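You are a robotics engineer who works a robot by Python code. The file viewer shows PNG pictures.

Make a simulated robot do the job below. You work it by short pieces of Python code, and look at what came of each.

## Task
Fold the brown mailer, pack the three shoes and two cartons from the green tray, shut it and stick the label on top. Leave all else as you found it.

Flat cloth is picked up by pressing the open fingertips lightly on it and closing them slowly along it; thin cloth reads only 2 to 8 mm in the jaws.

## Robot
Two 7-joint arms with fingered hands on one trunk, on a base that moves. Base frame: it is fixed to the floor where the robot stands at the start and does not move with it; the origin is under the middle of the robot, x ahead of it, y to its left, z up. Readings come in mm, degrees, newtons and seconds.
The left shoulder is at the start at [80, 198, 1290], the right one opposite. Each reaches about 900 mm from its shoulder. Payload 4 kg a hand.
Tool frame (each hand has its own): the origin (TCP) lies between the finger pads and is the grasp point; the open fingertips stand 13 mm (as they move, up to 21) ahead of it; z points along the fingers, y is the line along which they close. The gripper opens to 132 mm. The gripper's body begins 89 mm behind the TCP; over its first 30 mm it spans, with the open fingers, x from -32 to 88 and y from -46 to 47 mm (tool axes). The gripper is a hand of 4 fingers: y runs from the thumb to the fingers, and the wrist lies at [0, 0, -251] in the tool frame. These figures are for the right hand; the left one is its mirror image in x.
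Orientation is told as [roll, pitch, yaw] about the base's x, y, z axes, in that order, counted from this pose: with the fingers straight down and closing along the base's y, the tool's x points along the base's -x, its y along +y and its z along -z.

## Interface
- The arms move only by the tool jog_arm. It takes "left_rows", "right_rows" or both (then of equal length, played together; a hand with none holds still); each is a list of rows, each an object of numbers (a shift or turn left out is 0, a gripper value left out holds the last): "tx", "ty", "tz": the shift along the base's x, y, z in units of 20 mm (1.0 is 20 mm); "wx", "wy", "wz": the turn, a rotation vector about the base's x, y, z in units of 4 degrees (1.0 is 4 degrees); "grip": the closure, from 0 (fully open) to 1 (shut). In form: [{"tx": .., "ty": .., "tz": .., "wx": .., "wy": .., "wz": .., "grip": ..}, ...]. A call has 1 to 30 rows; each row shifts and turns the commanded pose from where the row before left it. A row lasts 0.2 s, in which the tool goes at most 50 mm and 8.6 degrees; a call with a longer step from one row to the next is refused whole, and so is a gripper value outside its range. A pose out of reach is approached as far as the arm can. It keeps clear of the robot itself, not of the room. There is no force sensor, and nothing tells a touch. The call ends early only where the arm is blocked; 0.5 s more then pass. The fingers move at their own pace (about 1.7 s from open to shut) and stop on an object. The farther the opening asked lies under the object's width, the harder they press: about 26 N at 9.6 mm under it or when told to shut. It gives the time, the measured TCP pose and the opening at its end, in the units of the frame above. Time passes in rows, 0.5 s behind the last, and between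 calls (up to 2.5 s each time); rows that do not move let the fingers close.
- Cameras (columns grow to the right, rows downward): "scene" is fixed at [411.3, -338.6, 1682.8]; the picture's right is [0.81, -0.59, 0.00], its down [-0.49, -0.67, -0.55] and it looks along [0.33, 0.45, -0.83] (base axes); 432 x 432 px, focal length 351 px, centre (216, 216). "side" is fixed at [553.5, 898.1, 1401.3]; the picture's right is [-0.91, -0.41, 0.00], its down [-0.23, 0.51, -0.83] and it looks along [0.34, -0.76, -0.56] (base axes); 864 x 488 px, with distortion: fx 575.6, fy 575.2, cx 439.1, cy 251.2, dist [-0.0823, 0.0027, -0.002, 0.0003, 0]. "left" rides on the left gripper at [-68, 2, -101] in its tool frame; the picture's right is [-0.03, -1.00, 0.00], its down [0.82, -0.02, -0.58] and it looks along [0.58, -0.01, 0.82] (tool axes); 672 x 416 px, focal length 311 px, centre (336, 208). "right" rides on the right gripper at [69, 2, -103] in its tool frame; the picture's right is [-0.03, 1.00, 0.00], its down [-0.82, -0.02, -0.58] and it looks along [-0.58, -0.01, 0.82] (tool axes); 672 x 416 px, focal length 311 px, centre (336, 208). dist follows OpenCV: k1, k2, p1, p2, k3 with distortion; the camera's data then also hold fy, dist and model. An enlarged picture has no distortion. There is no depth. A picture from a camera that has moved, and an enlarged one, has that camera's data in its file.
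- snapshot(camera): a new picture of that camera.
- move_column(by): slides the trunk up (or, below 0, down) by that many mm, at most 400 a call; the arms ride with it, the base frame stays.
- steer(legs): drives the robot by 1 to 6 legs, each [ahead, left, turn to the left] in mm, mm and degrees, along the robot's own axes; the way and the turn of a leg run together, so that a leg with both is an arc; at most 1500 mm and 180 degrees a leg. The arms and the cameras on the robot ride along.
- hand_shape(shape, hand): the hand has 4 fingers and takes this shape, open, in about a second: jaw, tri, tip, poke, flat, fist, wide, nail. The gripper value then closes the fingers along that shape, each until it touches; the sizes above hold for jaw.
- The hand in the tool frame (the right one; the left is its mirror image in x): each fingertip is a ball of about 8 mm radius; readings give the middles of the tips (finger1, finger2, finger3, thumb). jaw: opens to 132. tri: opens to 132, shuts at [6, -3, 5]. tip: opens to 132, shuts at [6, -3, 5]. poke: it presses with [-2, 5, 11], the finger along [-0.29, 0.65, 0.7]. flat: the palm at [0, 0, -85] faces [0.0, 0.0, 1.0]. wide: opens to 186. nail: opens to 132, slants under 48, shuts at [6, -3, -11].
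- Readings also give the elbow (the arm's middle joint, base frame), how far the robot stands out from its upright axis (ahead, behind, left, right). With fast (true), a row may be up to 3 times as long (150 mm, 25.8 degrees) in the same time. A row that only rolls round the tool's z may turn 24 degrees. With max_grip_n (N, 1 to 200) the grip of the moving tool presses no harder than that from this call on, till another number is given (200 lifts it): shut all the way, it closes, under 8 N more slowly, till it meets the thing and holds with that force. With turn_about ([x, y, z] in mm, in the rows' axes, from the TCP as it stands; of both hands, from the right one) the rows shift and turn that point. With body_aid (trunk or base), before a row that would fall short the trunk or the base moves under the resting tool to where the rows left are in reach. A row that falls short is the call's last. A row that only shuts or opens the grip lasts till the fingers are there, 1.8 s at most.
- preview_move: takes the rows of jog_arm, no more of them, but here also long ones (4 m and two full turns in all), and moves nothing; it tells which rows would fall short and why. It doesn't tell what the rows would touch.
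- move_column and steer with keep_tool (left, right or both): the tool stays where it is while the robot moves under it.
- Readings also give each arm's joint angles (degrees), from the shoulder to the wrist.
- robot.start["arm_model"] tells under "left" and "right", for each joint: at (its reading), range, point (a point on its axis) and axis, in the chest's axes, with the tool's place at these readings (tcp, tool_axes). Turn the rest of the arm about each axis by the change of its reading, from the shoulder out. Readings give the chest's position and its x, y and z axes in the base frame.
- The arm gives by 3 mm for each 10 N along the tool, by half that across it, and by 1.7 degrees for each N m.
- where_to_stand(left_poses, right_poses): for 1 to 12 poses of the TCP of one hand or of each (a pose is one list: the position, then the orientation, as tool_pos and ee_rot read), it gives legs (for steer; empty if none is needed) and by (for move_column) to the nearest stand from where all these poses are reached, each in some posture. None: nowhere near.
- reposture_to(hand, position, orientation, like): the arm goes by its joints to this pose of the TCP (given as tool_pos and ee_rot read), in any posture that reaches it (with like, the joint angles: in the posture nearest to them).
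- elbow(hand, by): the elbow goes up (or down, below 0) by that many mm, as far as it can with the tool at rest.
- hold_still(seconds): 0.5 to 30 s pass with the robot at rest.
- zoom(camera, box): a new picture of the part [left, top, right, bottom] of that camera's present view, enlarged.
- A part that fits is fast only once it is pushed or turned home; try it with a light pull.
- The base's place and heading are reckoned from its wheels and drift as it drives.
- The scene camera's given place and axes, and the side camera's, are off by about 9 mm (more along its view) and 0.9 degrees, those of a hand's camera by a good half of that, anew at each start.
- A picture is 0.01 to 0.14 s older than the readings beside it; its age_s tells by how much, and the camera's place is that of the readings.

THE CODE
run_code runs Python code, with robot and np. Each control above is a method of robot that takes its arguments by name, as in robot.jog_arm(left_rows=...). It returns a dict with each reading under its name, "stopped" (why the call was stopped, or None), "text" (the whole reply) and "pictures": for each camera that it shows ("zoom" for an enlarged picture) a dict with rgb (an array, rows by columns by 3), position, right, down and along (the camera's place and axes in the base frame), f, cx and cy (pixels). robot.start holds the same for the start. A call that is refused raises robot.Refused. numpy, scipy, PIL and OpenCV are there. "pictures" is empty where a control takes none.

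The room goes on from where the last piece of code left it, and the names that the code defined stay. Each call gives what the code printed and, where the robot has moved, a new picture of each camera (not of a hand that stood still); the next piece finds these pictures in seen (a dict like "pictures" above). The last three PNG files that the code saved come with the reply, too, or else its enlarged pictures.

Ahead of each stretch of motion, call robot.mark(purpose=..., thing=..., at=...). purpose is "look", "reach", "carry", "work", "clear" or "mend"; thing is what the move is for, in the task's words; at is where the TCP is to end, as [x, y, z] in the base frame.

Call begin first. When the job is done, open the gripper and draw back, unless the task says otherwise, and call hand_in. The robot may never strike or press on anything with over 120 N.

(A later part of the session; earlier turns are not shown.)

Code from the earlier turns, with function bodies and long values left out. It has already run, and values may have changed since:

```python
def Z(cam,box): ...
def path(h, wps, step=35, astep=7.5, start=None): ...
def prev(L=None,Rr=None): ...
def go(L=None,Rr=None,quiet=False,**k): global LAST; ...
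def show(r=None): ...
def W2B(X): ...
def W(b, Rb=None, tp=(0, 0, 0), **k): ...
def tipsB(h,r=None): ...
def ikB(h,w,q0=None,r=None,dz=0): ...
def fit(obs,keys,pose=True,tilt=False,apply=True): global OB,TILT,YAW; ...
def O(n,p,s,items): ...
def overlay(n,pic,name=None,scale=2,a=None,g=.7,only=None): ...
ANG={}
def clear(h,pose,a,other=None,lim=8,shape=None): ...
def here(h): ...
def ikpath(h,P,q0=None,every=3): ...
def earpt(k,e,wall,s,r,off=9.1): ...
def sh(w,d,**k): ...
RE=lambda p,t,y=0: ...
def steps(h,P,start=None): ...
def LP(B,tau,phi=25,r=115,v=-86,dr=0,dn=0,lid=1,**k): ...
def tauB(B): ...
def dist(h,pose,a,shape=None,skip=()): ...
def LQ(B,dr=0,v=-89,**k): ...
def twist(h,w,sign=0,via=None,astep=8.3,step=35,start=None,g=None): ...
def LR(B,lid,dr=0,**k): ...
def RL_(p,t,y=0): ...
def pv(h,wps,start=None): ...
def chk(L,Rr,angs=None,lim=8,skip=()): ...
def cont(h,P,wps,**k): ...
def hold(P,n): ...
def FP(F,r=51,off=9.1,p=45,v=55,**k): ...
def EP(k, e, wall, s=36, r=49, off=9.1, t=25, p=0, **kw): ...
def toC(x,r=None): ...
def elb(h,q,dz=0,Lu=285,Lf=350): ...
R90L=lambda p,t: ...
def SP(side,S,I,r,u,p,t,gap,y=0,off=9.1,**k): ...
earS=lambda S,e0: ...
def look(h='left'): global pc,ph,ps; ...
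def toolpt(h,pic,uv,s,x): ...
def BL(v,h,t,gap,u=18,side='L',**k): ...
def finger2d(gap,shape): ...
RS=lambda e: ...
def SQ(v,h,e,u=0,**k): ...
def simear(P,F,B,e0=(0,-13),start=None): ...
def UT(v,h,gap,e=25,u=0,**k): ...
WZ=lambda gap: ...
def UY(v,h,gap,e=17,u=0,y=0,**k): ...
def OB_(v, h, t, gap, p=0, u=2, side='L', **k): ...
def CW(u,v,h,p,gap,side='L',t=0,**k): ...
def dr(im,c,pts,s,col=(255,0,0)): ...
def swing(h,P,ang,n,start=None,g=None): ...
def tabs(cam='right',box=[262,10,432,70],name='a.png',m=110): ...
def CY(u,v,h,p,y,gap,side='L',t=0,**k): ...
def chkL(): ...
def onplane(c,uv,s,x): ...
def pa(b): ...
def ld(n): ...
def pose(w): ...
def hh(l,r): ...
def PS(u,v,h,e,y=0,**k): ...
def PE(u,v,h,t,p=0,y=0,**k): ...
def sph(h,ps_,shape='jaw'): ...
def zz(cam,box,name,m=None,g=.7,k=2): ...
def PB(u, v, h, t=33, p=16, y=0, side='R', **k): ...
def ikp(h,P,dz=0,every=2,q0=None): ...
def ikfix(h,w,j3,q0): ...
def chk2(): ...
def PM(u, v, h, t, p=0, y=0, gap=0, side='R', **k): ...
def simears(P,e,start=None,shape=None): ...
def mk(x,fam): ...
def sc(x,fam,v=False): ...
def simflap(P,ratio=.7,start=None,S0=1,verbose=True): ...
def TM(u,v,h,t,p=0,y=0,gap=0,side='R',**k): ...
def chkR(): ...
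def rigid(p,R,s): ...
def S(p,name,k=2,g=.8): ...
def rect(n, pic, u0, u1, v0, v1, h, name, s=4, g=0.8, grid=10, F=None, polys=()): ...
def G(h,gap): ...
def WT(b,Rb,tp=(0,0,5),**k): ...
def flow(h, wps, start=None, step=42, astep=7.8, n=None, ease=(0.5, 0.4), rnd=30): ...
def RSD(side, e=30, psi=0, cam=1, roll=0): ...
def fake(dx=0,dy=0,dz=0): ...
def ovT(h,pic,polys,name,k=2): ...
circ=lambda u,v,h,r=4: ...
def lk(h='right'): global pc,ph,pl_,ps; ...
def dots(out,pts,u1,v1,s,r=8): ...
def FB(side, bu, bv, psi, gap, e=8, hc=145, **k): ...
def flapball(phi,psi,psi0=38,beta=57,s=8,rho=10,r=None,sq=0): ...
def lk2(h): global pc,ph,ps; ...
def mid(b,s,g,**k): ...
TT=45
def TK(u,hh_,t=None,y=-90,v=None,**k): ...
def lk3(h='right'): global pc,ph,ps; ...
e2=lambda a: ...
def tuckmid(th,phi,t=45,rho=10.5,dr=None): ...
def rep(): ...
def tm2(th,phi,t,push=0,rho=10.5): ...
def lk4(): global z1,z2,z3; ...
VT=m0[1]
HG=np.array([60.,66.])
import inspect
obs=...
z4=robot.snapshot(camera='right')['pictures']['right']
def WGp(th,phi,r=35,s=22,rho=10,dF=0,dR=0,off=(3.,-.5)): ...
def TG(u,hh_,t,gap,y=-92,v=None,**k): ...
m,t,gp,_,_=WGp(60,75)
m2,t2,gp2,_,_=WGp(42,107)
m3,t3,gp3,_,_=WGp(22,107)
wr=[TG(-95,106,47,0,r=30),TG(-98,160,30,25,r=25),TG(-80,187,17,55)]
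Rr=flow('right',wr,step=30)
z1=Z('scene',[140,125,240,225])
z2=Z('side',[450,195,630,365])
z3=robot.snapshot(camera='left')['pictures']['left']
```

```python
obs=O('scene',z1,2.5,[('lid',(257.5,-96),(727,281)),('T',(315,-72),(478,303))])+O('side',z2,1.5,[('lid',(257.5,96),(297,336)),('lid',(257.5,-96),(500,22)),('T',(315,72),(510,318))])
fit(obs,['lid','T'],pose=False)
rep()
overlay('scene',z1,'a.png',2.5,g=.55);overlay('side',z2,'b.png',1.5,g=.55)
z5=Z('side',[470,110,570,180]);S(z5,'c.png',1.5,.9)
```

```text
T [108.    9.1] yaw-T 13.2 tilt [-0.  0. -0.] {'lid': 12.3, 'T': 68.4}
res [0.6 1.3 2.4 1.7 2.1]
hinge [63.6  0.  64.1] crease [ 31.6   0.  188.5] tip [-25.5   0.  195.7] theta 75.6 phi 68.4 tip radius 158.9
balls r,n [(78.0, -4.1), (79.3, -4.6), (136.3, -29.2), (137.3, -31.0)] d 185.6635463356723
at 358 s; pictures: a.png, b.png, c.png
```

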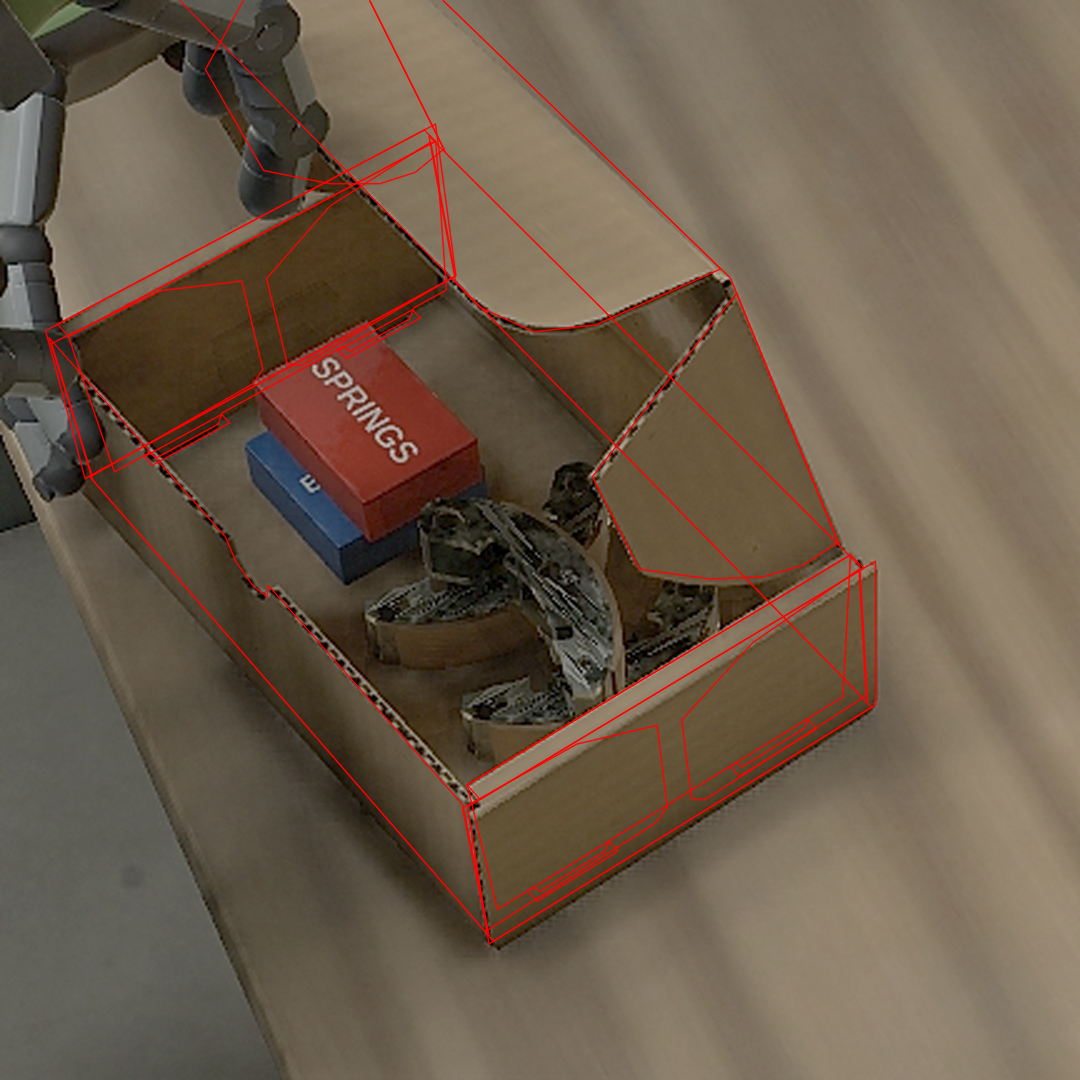

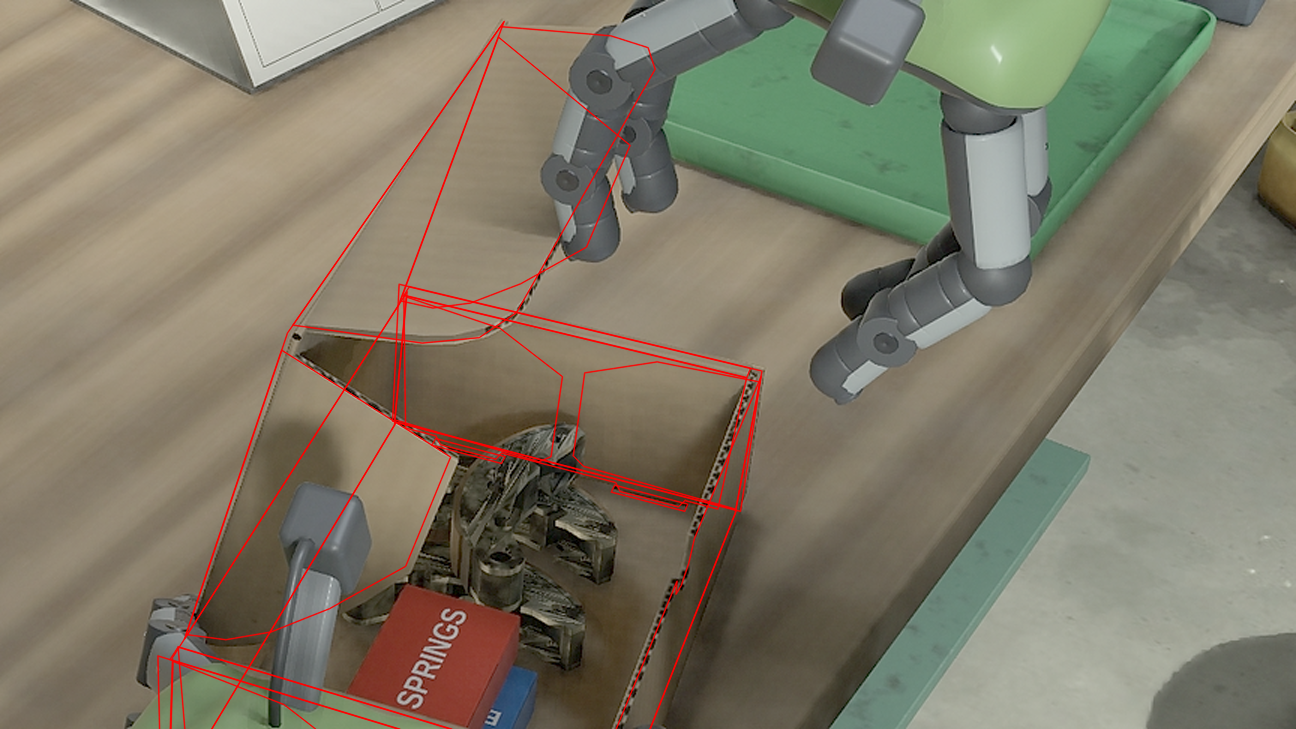

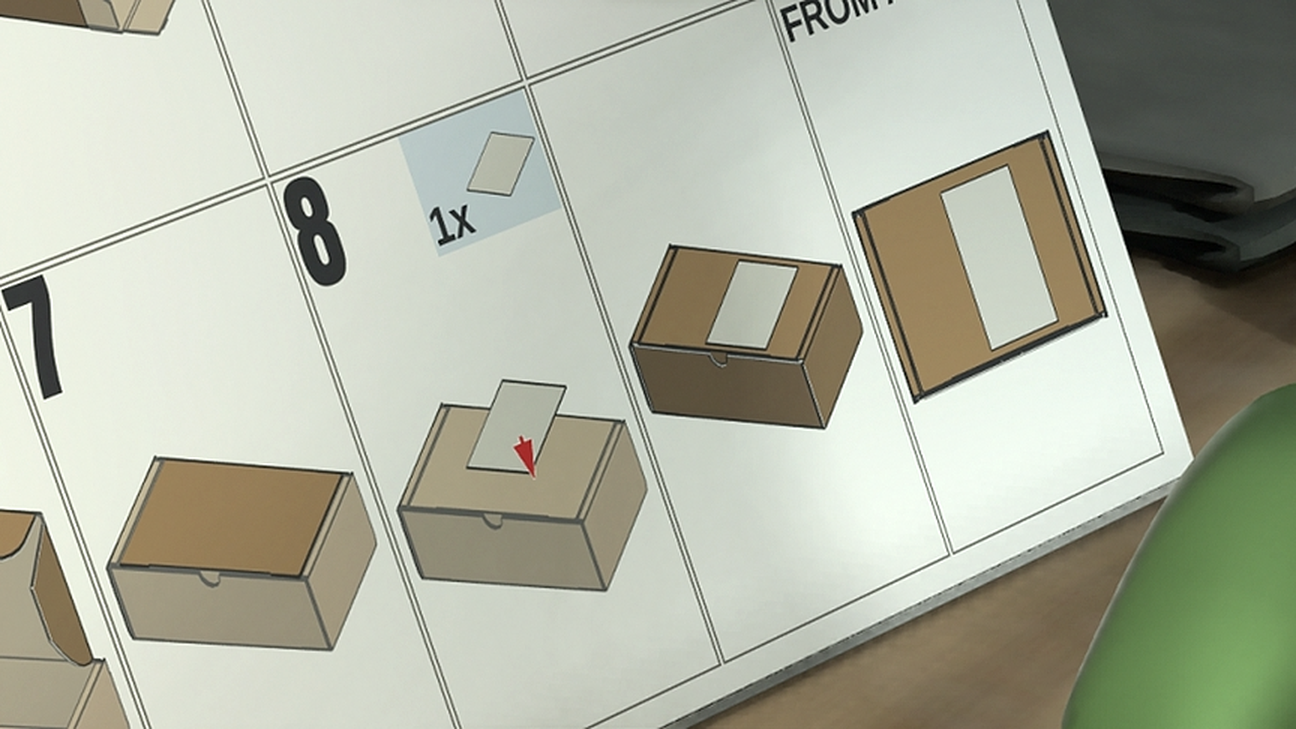

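```python
am=robot.start['arm_model']['right'];print([j['range'] for j in am['joints']] if 'joints' in am else am.keys())
GAPW=38.
def WG(th,phi,r=35,rho=10,dF=0,dR=0,tmin=-3,gap=None,off=(2.5,-1.),**k):
    # front ball on the tuck at r; rear ball seated on the lid top (or above it while t would be under tmin)
    gap=GAPW if gap is None else gap;D=gap+16
    a=e2(180-th);n=e2(90-th);b=e2(180-th+phi);cr=HG+128.5*a
    front=cr+r*b+(rho+dF)*e2(90-th+phi)
    c=(rho+dR-(front-cr)@n)/D;t=90-th-np.degrees(np.arccos(c));t=max(t,tmin)
    m=front+D/2*e2(t);rear=front+D*e2(t)
    w=TG(*(m-np.array(off)),t,gap,**k);w['info']=(round(t,1),m.round(1),front.round(1),rear.round(1),round(-(rear-cr)@a,1));return w
arc=[(75.6,68.4),(69,71.5),(62,76),(52,88),(42,100),(34,106)]
for a in arc+[(24,107),(22,107)]:print(a,WG(*a)['info'])
w0=WG(*arc[0])
wr=[TG(-72,222,8,50,r=30),TG(5,223,-3,GAPW,r=25),WG(*arc[0],dF=2)]
R1=flow('right',wr,step=38,ease=(.5,.3));st=R1[-1]
R2=flow('right',[WG(*a) for a in arc[1:]],start=st,step=14,astep=5,ease=(.6,.5))
print(len(R1),len(R2));prev(None,R1+R2)
chk(None,R1,lim=4)
print(ikp('right',R1+R2))
```

```text
dict_keys(['at', 'range', 'point', 'axis', 'slides', 'tcp', 'tool_axes'])
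(75.6, 68.4) (-3, array([ 21.5, 203.4]), array([ -5.4, 204.8]), array([ 48.5, 201.9]), np.float64(-6.0))
(69, 71.5) (-3, array([  5.5, 193. ]), array([-21.5, 194.4]), array([ 32.5, 191.6]), np.float64(1.4))
(62, 76) (-3, array([ -9.7, 179.3]), array([-36.7, 180.7]), array([ 17.2, 177.9]), np.float64(9.6))
(52, 88) (np.float64(3.7), array([-26.4, 156.5]), array([-53.3, 154.8]), array([  0.6, 158.3]), np.float64(19.2))
(42, 100) (np.float64(16.8), array([-36.7, 135.4]), array([-62.5, 127.6]), array([-10.8, 143.2]), np.float64(24.2))
(34, 106) (np.float64(25.2), array([-42.4, 119.2]), array([-66.9, 107.7]), array([-18. , 130.7]), np.float64(27.7))
(24, 107) (np.float64(35.2), array([-49.5, 100.3]), array([-71.6,  84.7]), array([-27.5, 115.9]), np.float64(28.3))
(22, 107) (np.float64(37.2), array([-50.7,  96.5]), array([-72.2,  80.1]), array([-29.2, 112.8]), np.float64(28.3))
5 10
every row is in reach
right fingertips at the last pose, as now bent (base frame): [[745.0, 336.0, 958.0], [738.0, 300.0, 954.0], [675.0, 302.0, 924.0], [676.0, 338.0, 923.0]]
[(0, [-33, -21, 92, 53, 45, -137, 71]), (2, [-29, 5, 90, 25, 64, -155, 83]), (4, [-26, 35, 64, 13, 65, -152, 79]), (6, [-26, 33, 61, 16, 63, -150, 78]), (8, [-27, 25, 68, 19, 63, -151, 79]), (10, [-28, 10, 72, 32, 58, -146, 76]), (12, [-30, -4, 71, 52, 47, -137, 69]), (14, [-32, -13, 67, 68, 35, -124, 62]), (15, [-33, -16, 65, 72, 31, -120, 60])]
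at 358 s; pictures: scene, side
```

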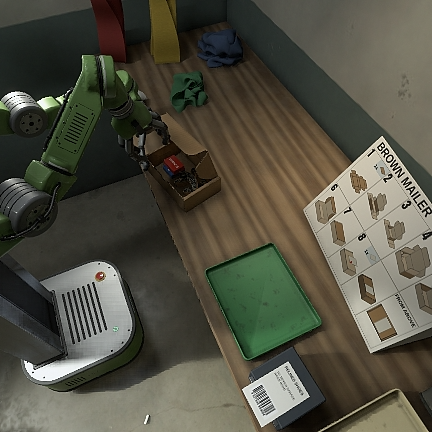

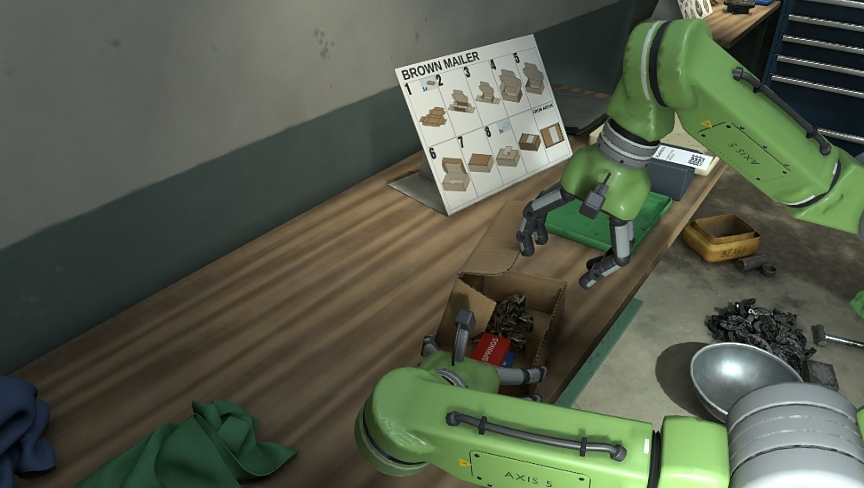

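```python
print(am['range'])
arc=[(75.6,68.4),(69,71.5),(62,76),(52,88),(42,99),(34,105.5)]
for a in arc:print(a,WG(*a,tmin=11)['info'])
wr=[TG(-66,224,14,48,r=30),TG(12,226,11,GAPW,r=22),WG(*arc[0],dF=2,tmin=11)]
R1=flow('right',wr,step=34,ease=(.5,.3));st=R1[-1]
R2=flow('right',[WG(*a,tmin=11) for a in arc[1:]],start=st,step=14,astep=5,ease=(.6,.5))
print(len(R1),len(R2));prev(None,R1+R2)
chk(None,R1,lim=6)
for p,R,g in R1:print(W2B(p+R@[0,0,5]).round(0),round(g,2))
print(ikp('right',R1+R2))
```

```text
[[-107.0, 107.0], [-66.0, 124.0], [-26.0, 95.0], [2.0, 147.0], [-164.0, 164.0], [-164.0, 164.0], [-172.0, 172.0]]
(75.6, 68.4) (11, array([ 21.1, 209.9]), array([ -5.4, 204.8]), array([ 47.6, 215.1]), np.float64(-19.0))
(69, 71.5) (11, array([  5.1, 199.6]), array([-21.5, 194.4]), array([ 31.6, 204.7]), np.float64(-11.2))
(62, 76) (11, array([-10.2, 185.8]), array([-36.7, 180.7]), array([ 16.3, 191. ]), np.float64(-2.4))
(52, 88) (11, array([-26.8, 159.9]), array([-53.3, 154.8]), array([ -0.3, 165.1]), np.float64(13.3))
(42, 99) (np.float64(16.7), array([-37.1, 135.8]), array([-62.9, 128.1]), array([-11.2, 143.6]), np.float64(23.7))
(34, 105.5) (np.float64(25.2), array([-42.7, 119.3]), array([-67.1, 107.8]), array([-18.3, 130.9]), np.float64(27.3))
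5 10
every row is in reach
right fingertips at the last pose, as now bent (base frame): [[744.0, 336.0, 958.0], [738.0, 300.0, 954.0], [674.0, 302.0, 924.0], [676.0, 338.0, 923.0]]
4 ['R T:ball-o 5']
[-72.  14. 208.] 0.73
[-46.  14. 225.] 0.76
[-13.  14. 225.] 0.78
[ 11.  14. 224.] 0.79
[ 19.  14. 213.] 0.8
[(0, [-33, -21, 92, 53, 45, -137, 71]), (2, [-30, -4, 90, 38, 54, -146, 76]), (4, [-28, 16, 75, 29, 52, -142, 71]), (6, [-28, 15, 73, 31, 51, -140, 70]), (8, [-28, 7, 77, 35, 50, -140, 70]), (10, [-29, 1, 78, 40, 49, -138, 69]), (12, [-30, -7, 76, 49, 44, -132, 66]), (14, [-32, -16, 72, 63, 33, -121, 60]), (15, [-33, -19, 71, 67, 30, -117, 58])]
at 358 s; pictures: scene, side
```

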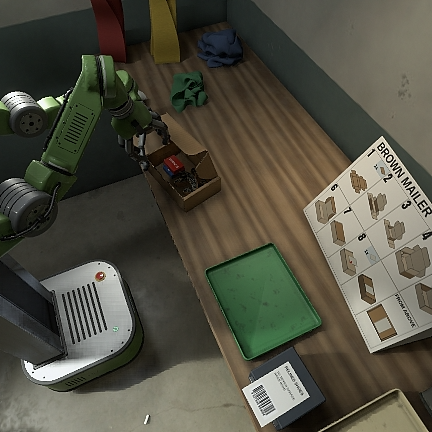

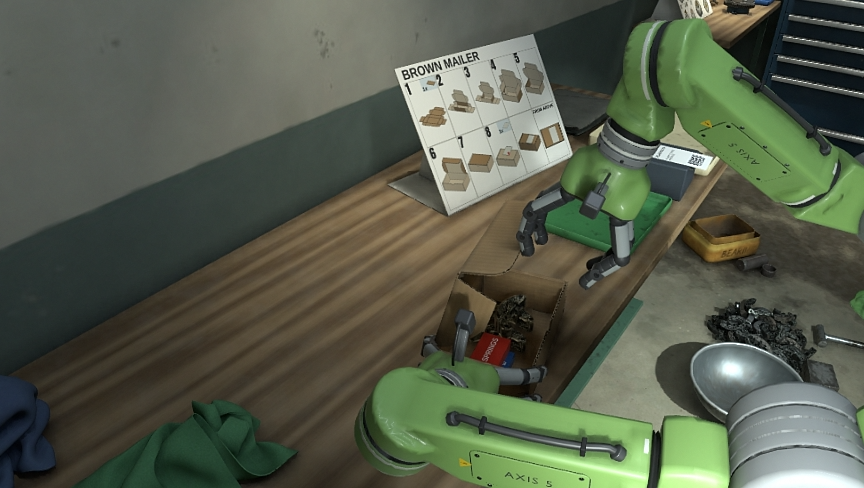

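```python
arc=[(75.6,68.4,42),(69,71.5,41),(62,76,39.5),(52,88,37),(43,98,35.5),(36,104.5,35)]
wr=[TG(-66,224,14,48,r=30),TG(4,226,11,GAPW,r=22),WG(*arc[0],dF=2,tmin=11)]
R1=flow('right',wr,step=32,ease=(.5,.3));st=R1[-1]
R2=flow('right',[WG(*a,tmin=11) for a in arc[1:]],start=st,step=14,astep=5,ease=(.6,.5))
wl=WG(*arc[-1],tmin=11);print(wl['info'])
robot.mark(purpose='work',thing='lid of the brown mailer',at=wl['p'].round().tolist())
go(None,R1+R2)
ANG.update(lid=180-ANG['B']-36,T=104.5)
lk4();rep()
```

```text
(np.float64(23.2), array([-41.3, 123.3]), array([-66.1, 112.6]), array([-16.5, 133.9]), np.float64(26.7))
left B [-7.7 90.4 43. ] err [-0.1  1.4  3.3] aerr 0.4 gap 136.3 q [17, -12, 65, 33, 94, -111, 31]
right B [-46.   13.4 128.6] err [-0.3 -0.8 -0.3] aerr 0.5 gap 35.8 q [-32, -16, 70, 65, 34, -122, 61]
t 361.6 chest z 1288.2
hinge [63.6  0.  64.1] crease [-40.3   0.  139.6] tip [-61.4   0.   86.1] theta 36.0 phi 104.5 tip radius 127.0
balls r,n [(1.7, -16.0), (2.1, -15.2), (33.6, 15.9), (32.4, 15.3)] d 125.27885550781376
at 362 s; pictures: scene, right, left, side, a.png, b.png, c.png
```

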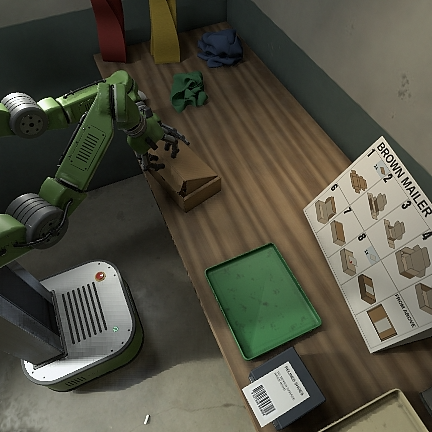

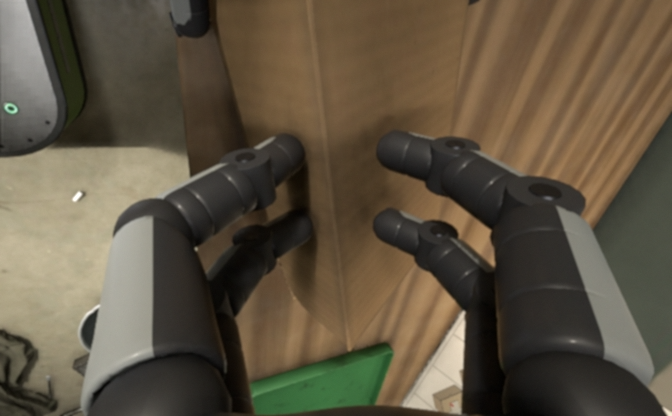

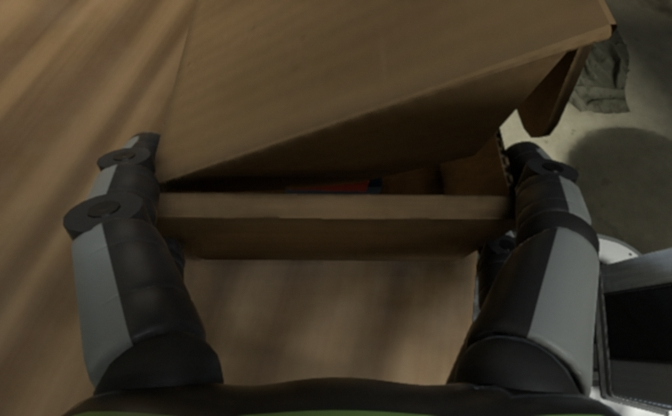

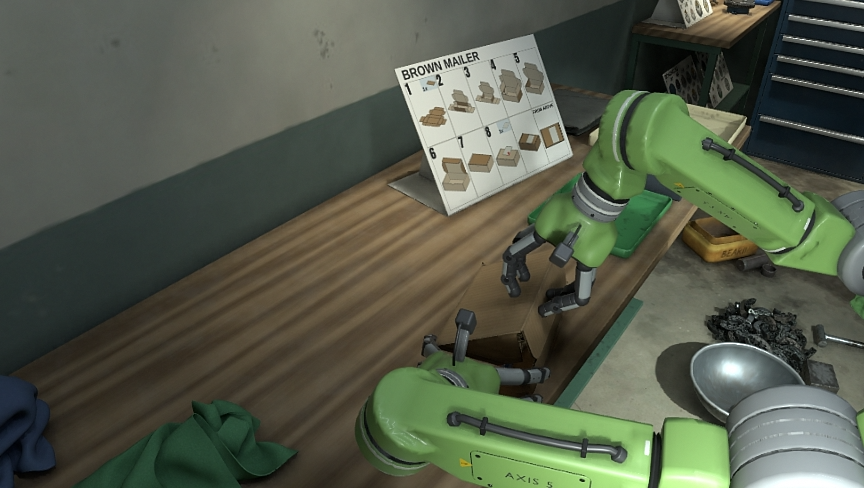

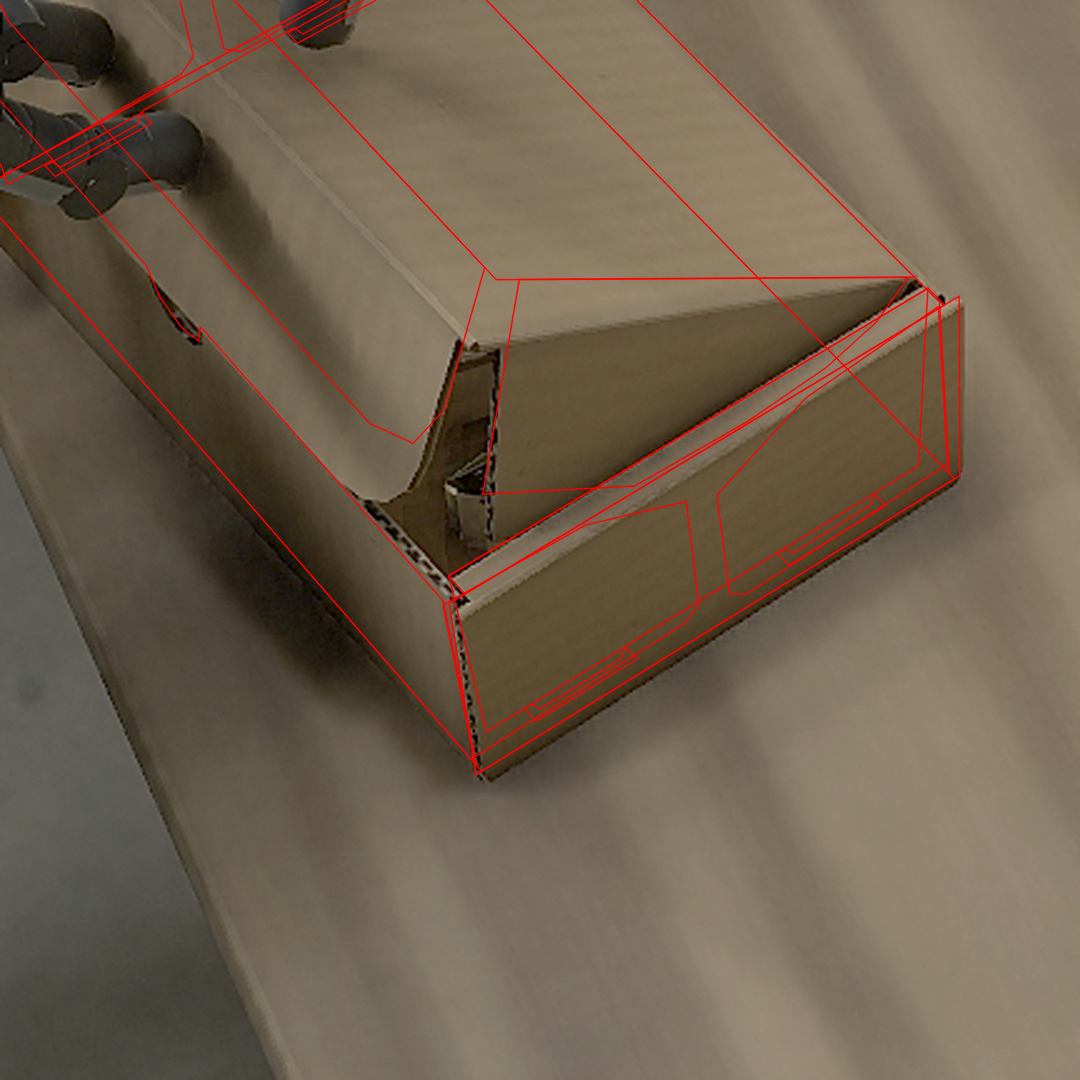

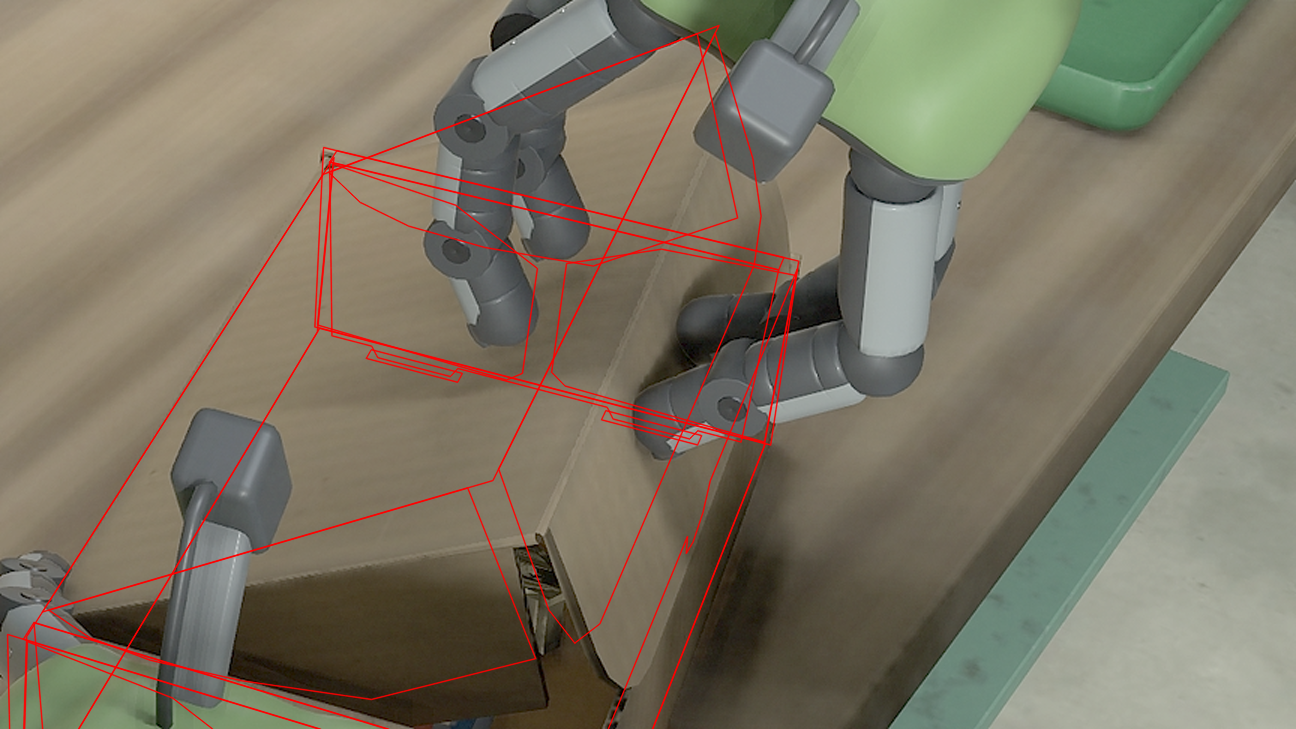

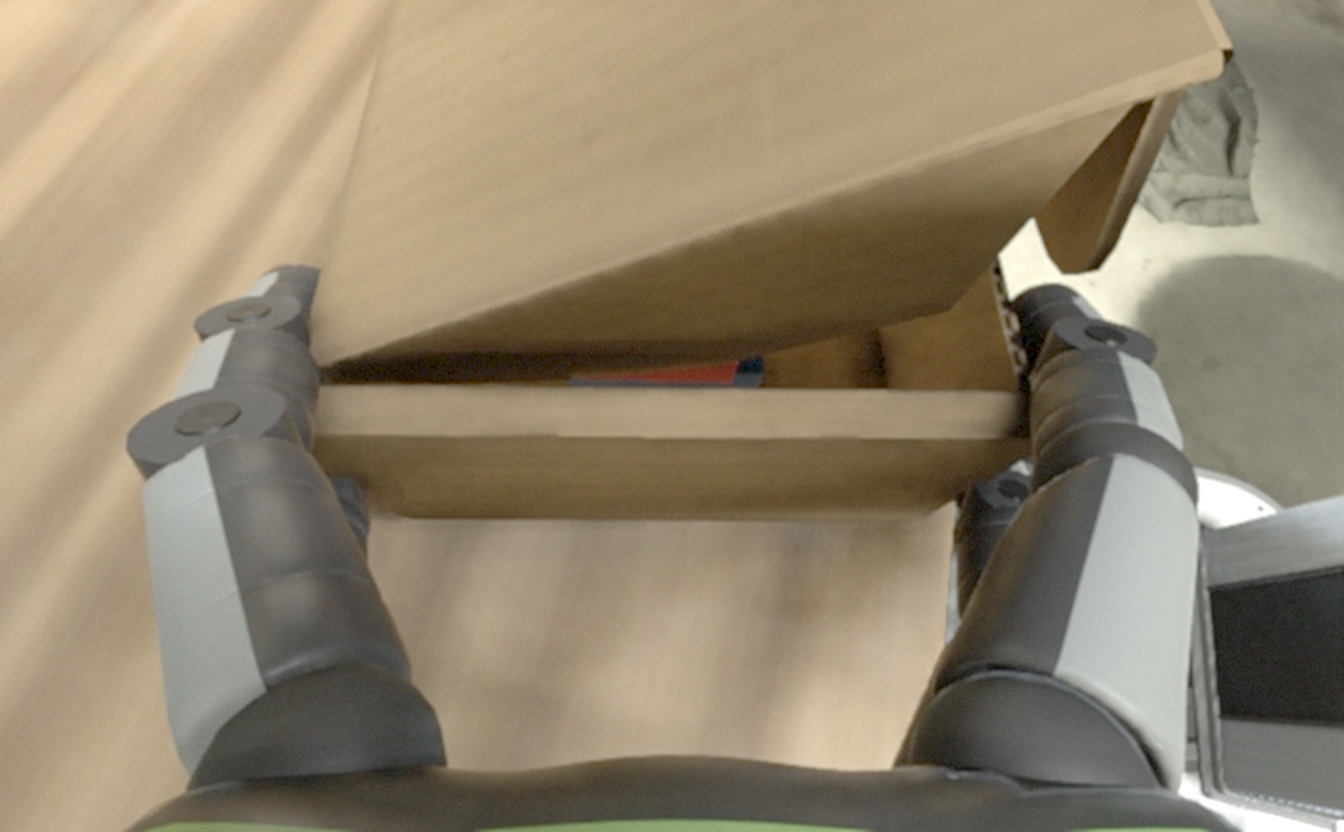

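```python
obs=O('scene',z1,2.5,[('lid',(257.5,-96),(474,346)),('T',(315,-72),(338,478))])+O('side',z2,1.5,[('lid',(257.5,96),(538,538)),('T',(315,72),(641,680))])
fit(obs,['lid','T'],pose=False)
rep();print(tipsB('right'))
overlay('scene',z1,'a.png',2.5,g=.55);overlay('side',z2,'b.png',1.5,g=.55);overlay('left',z3,'c.png',2,g=.55)
```

```text
T [108.    9.1] yaw-T 13.2 tilt [ 0. -0.  0.] {'lid': 58.8, 'T': 95.3}
res [1.7 1.2 2.3 0.9]
hinge [63.6  0.  64.1] crease [-48.8   0.  126.3] tip [-71.9   0.   73.7] theta 29.0 phi 95.3 tip radius 135.9
balls r,n [(-14.5, -18.5), (-14.0, -17.6), (18.6, 12.2), (17.5, 11.6)] d 125.27870703258834
[[-26.   31.2 132.1]
 [-27.   -5.1 132.1]
 [-67.4  -4.1 114.2]
 [-66.5  31.9 115. ]]
at 362 s; pictures: a.png, b.png, c.png
```

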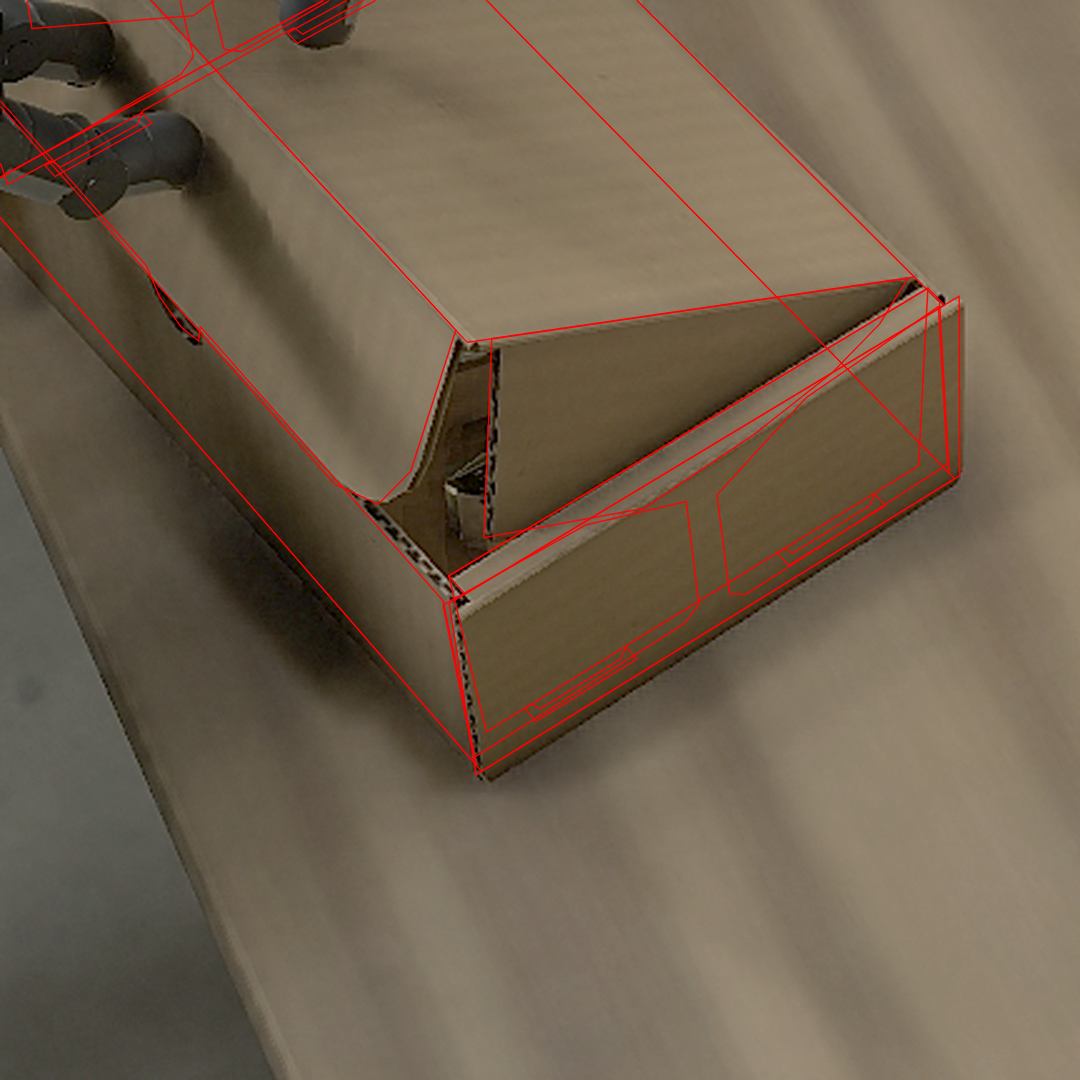

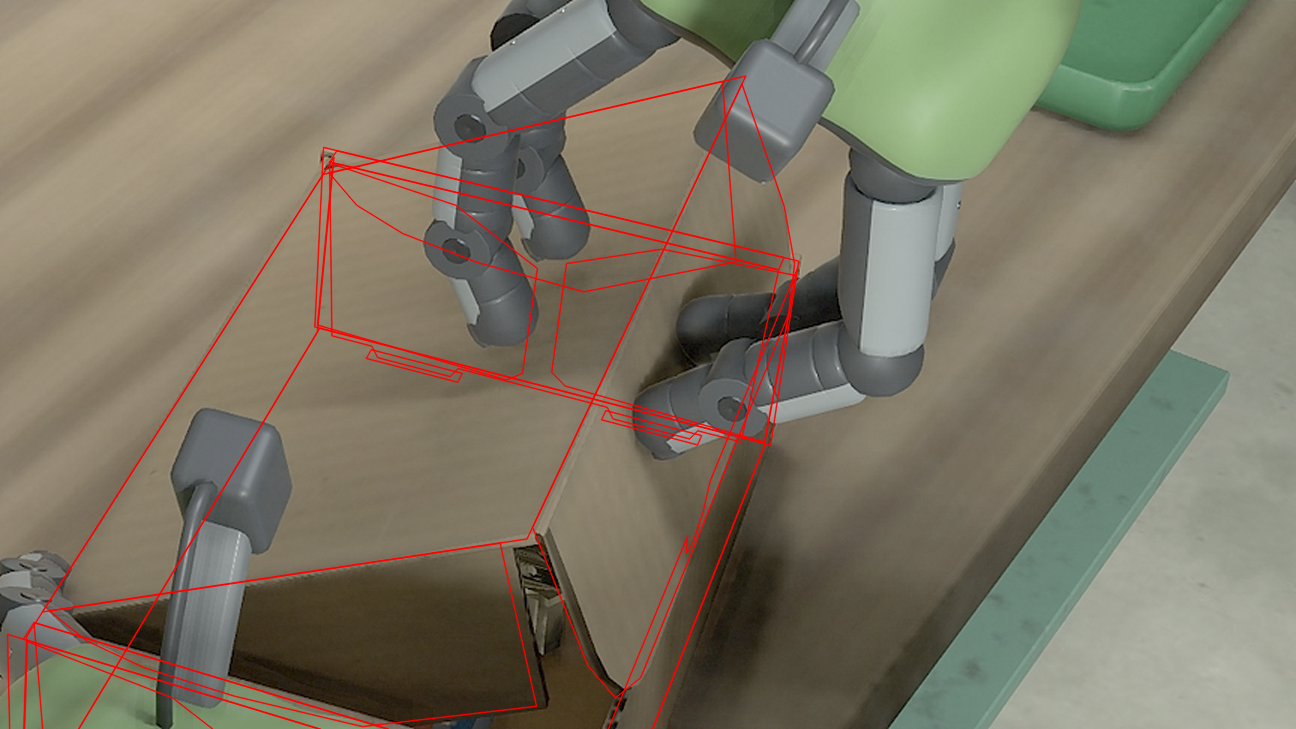

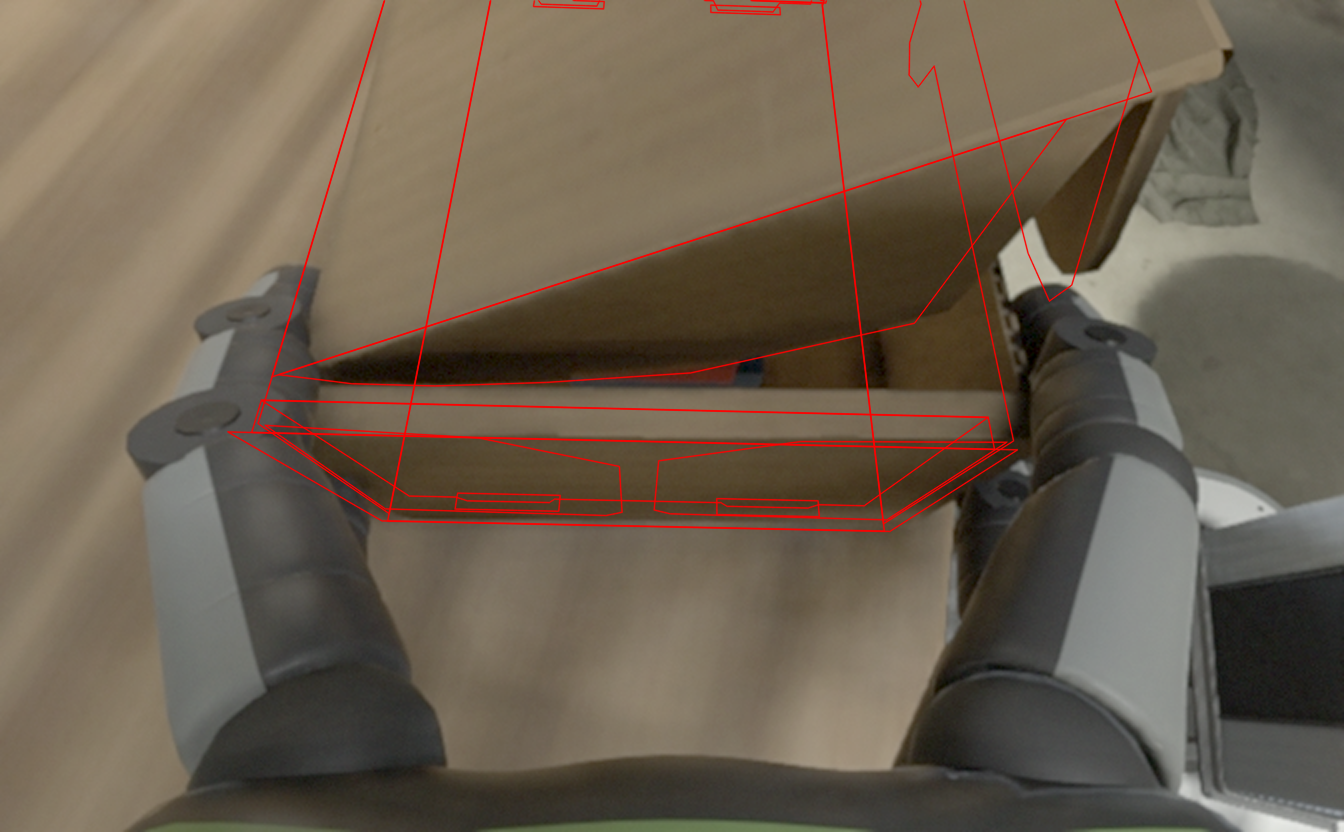

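```python
def TF(u,hh_,t,gap=GAPW,y=-92,**k): return W((u,VT,hh_),RE(0,t,y),(0,-22,5),g=G('right',gap),**k)
p,R,g=here('right');fb=W2B(p+R@[0,-22,5]);print(fb,g,G('right',GAPW))
w=TF(fb[0]+8,fb[2]+0.3,31)
Rr=path('right',[dict(w,n=3)])
robot.mark(purpose='work',thing='tuck flap of the lid',at=w['p'].round().tolist())
go(None,Rr)
ANG.update(lid=180-ANG['B']-30,T=106)
lk4();rep();print(tipsB('right'))
```

```text
[-64.   14.8 115.6] 0.7956989247311828 0.7956989247311828
left B [-7.  90.  43.2] err [0.6 1.  3.5] aerr 0.4 gap 137.2 q [17, -13, 67, 32, 94, -111, 30]
right B [-40.   11.4 131.9] err [-0.3 -2.1  0.3] aerr 0.7 gap 36.0 q [-33, -19, 66, 75, 27, -114, 56]
t 362.9 chest z 1286.2
hinge [63.6  0.  64.1] crease [-47.7   0.  128.3] tip [-61.6   0.   72.5] theta 30.0 phi 106.0 tip radius 125.5
balls r,n [(-17.2, -25.3), (-16.9, -24.4), (15.8, 8.0), (15.6, 8.2)] d 120.6753641955401
[[-18.9  29.3 138.9]
 [-19.9  -7.2 138.8]
 [-59.3  -6.3 114.9]
 [-59.4  29.7 115.2]]
at 363 s; pictures: scene, right, side, a.png, b.png, c.png
```

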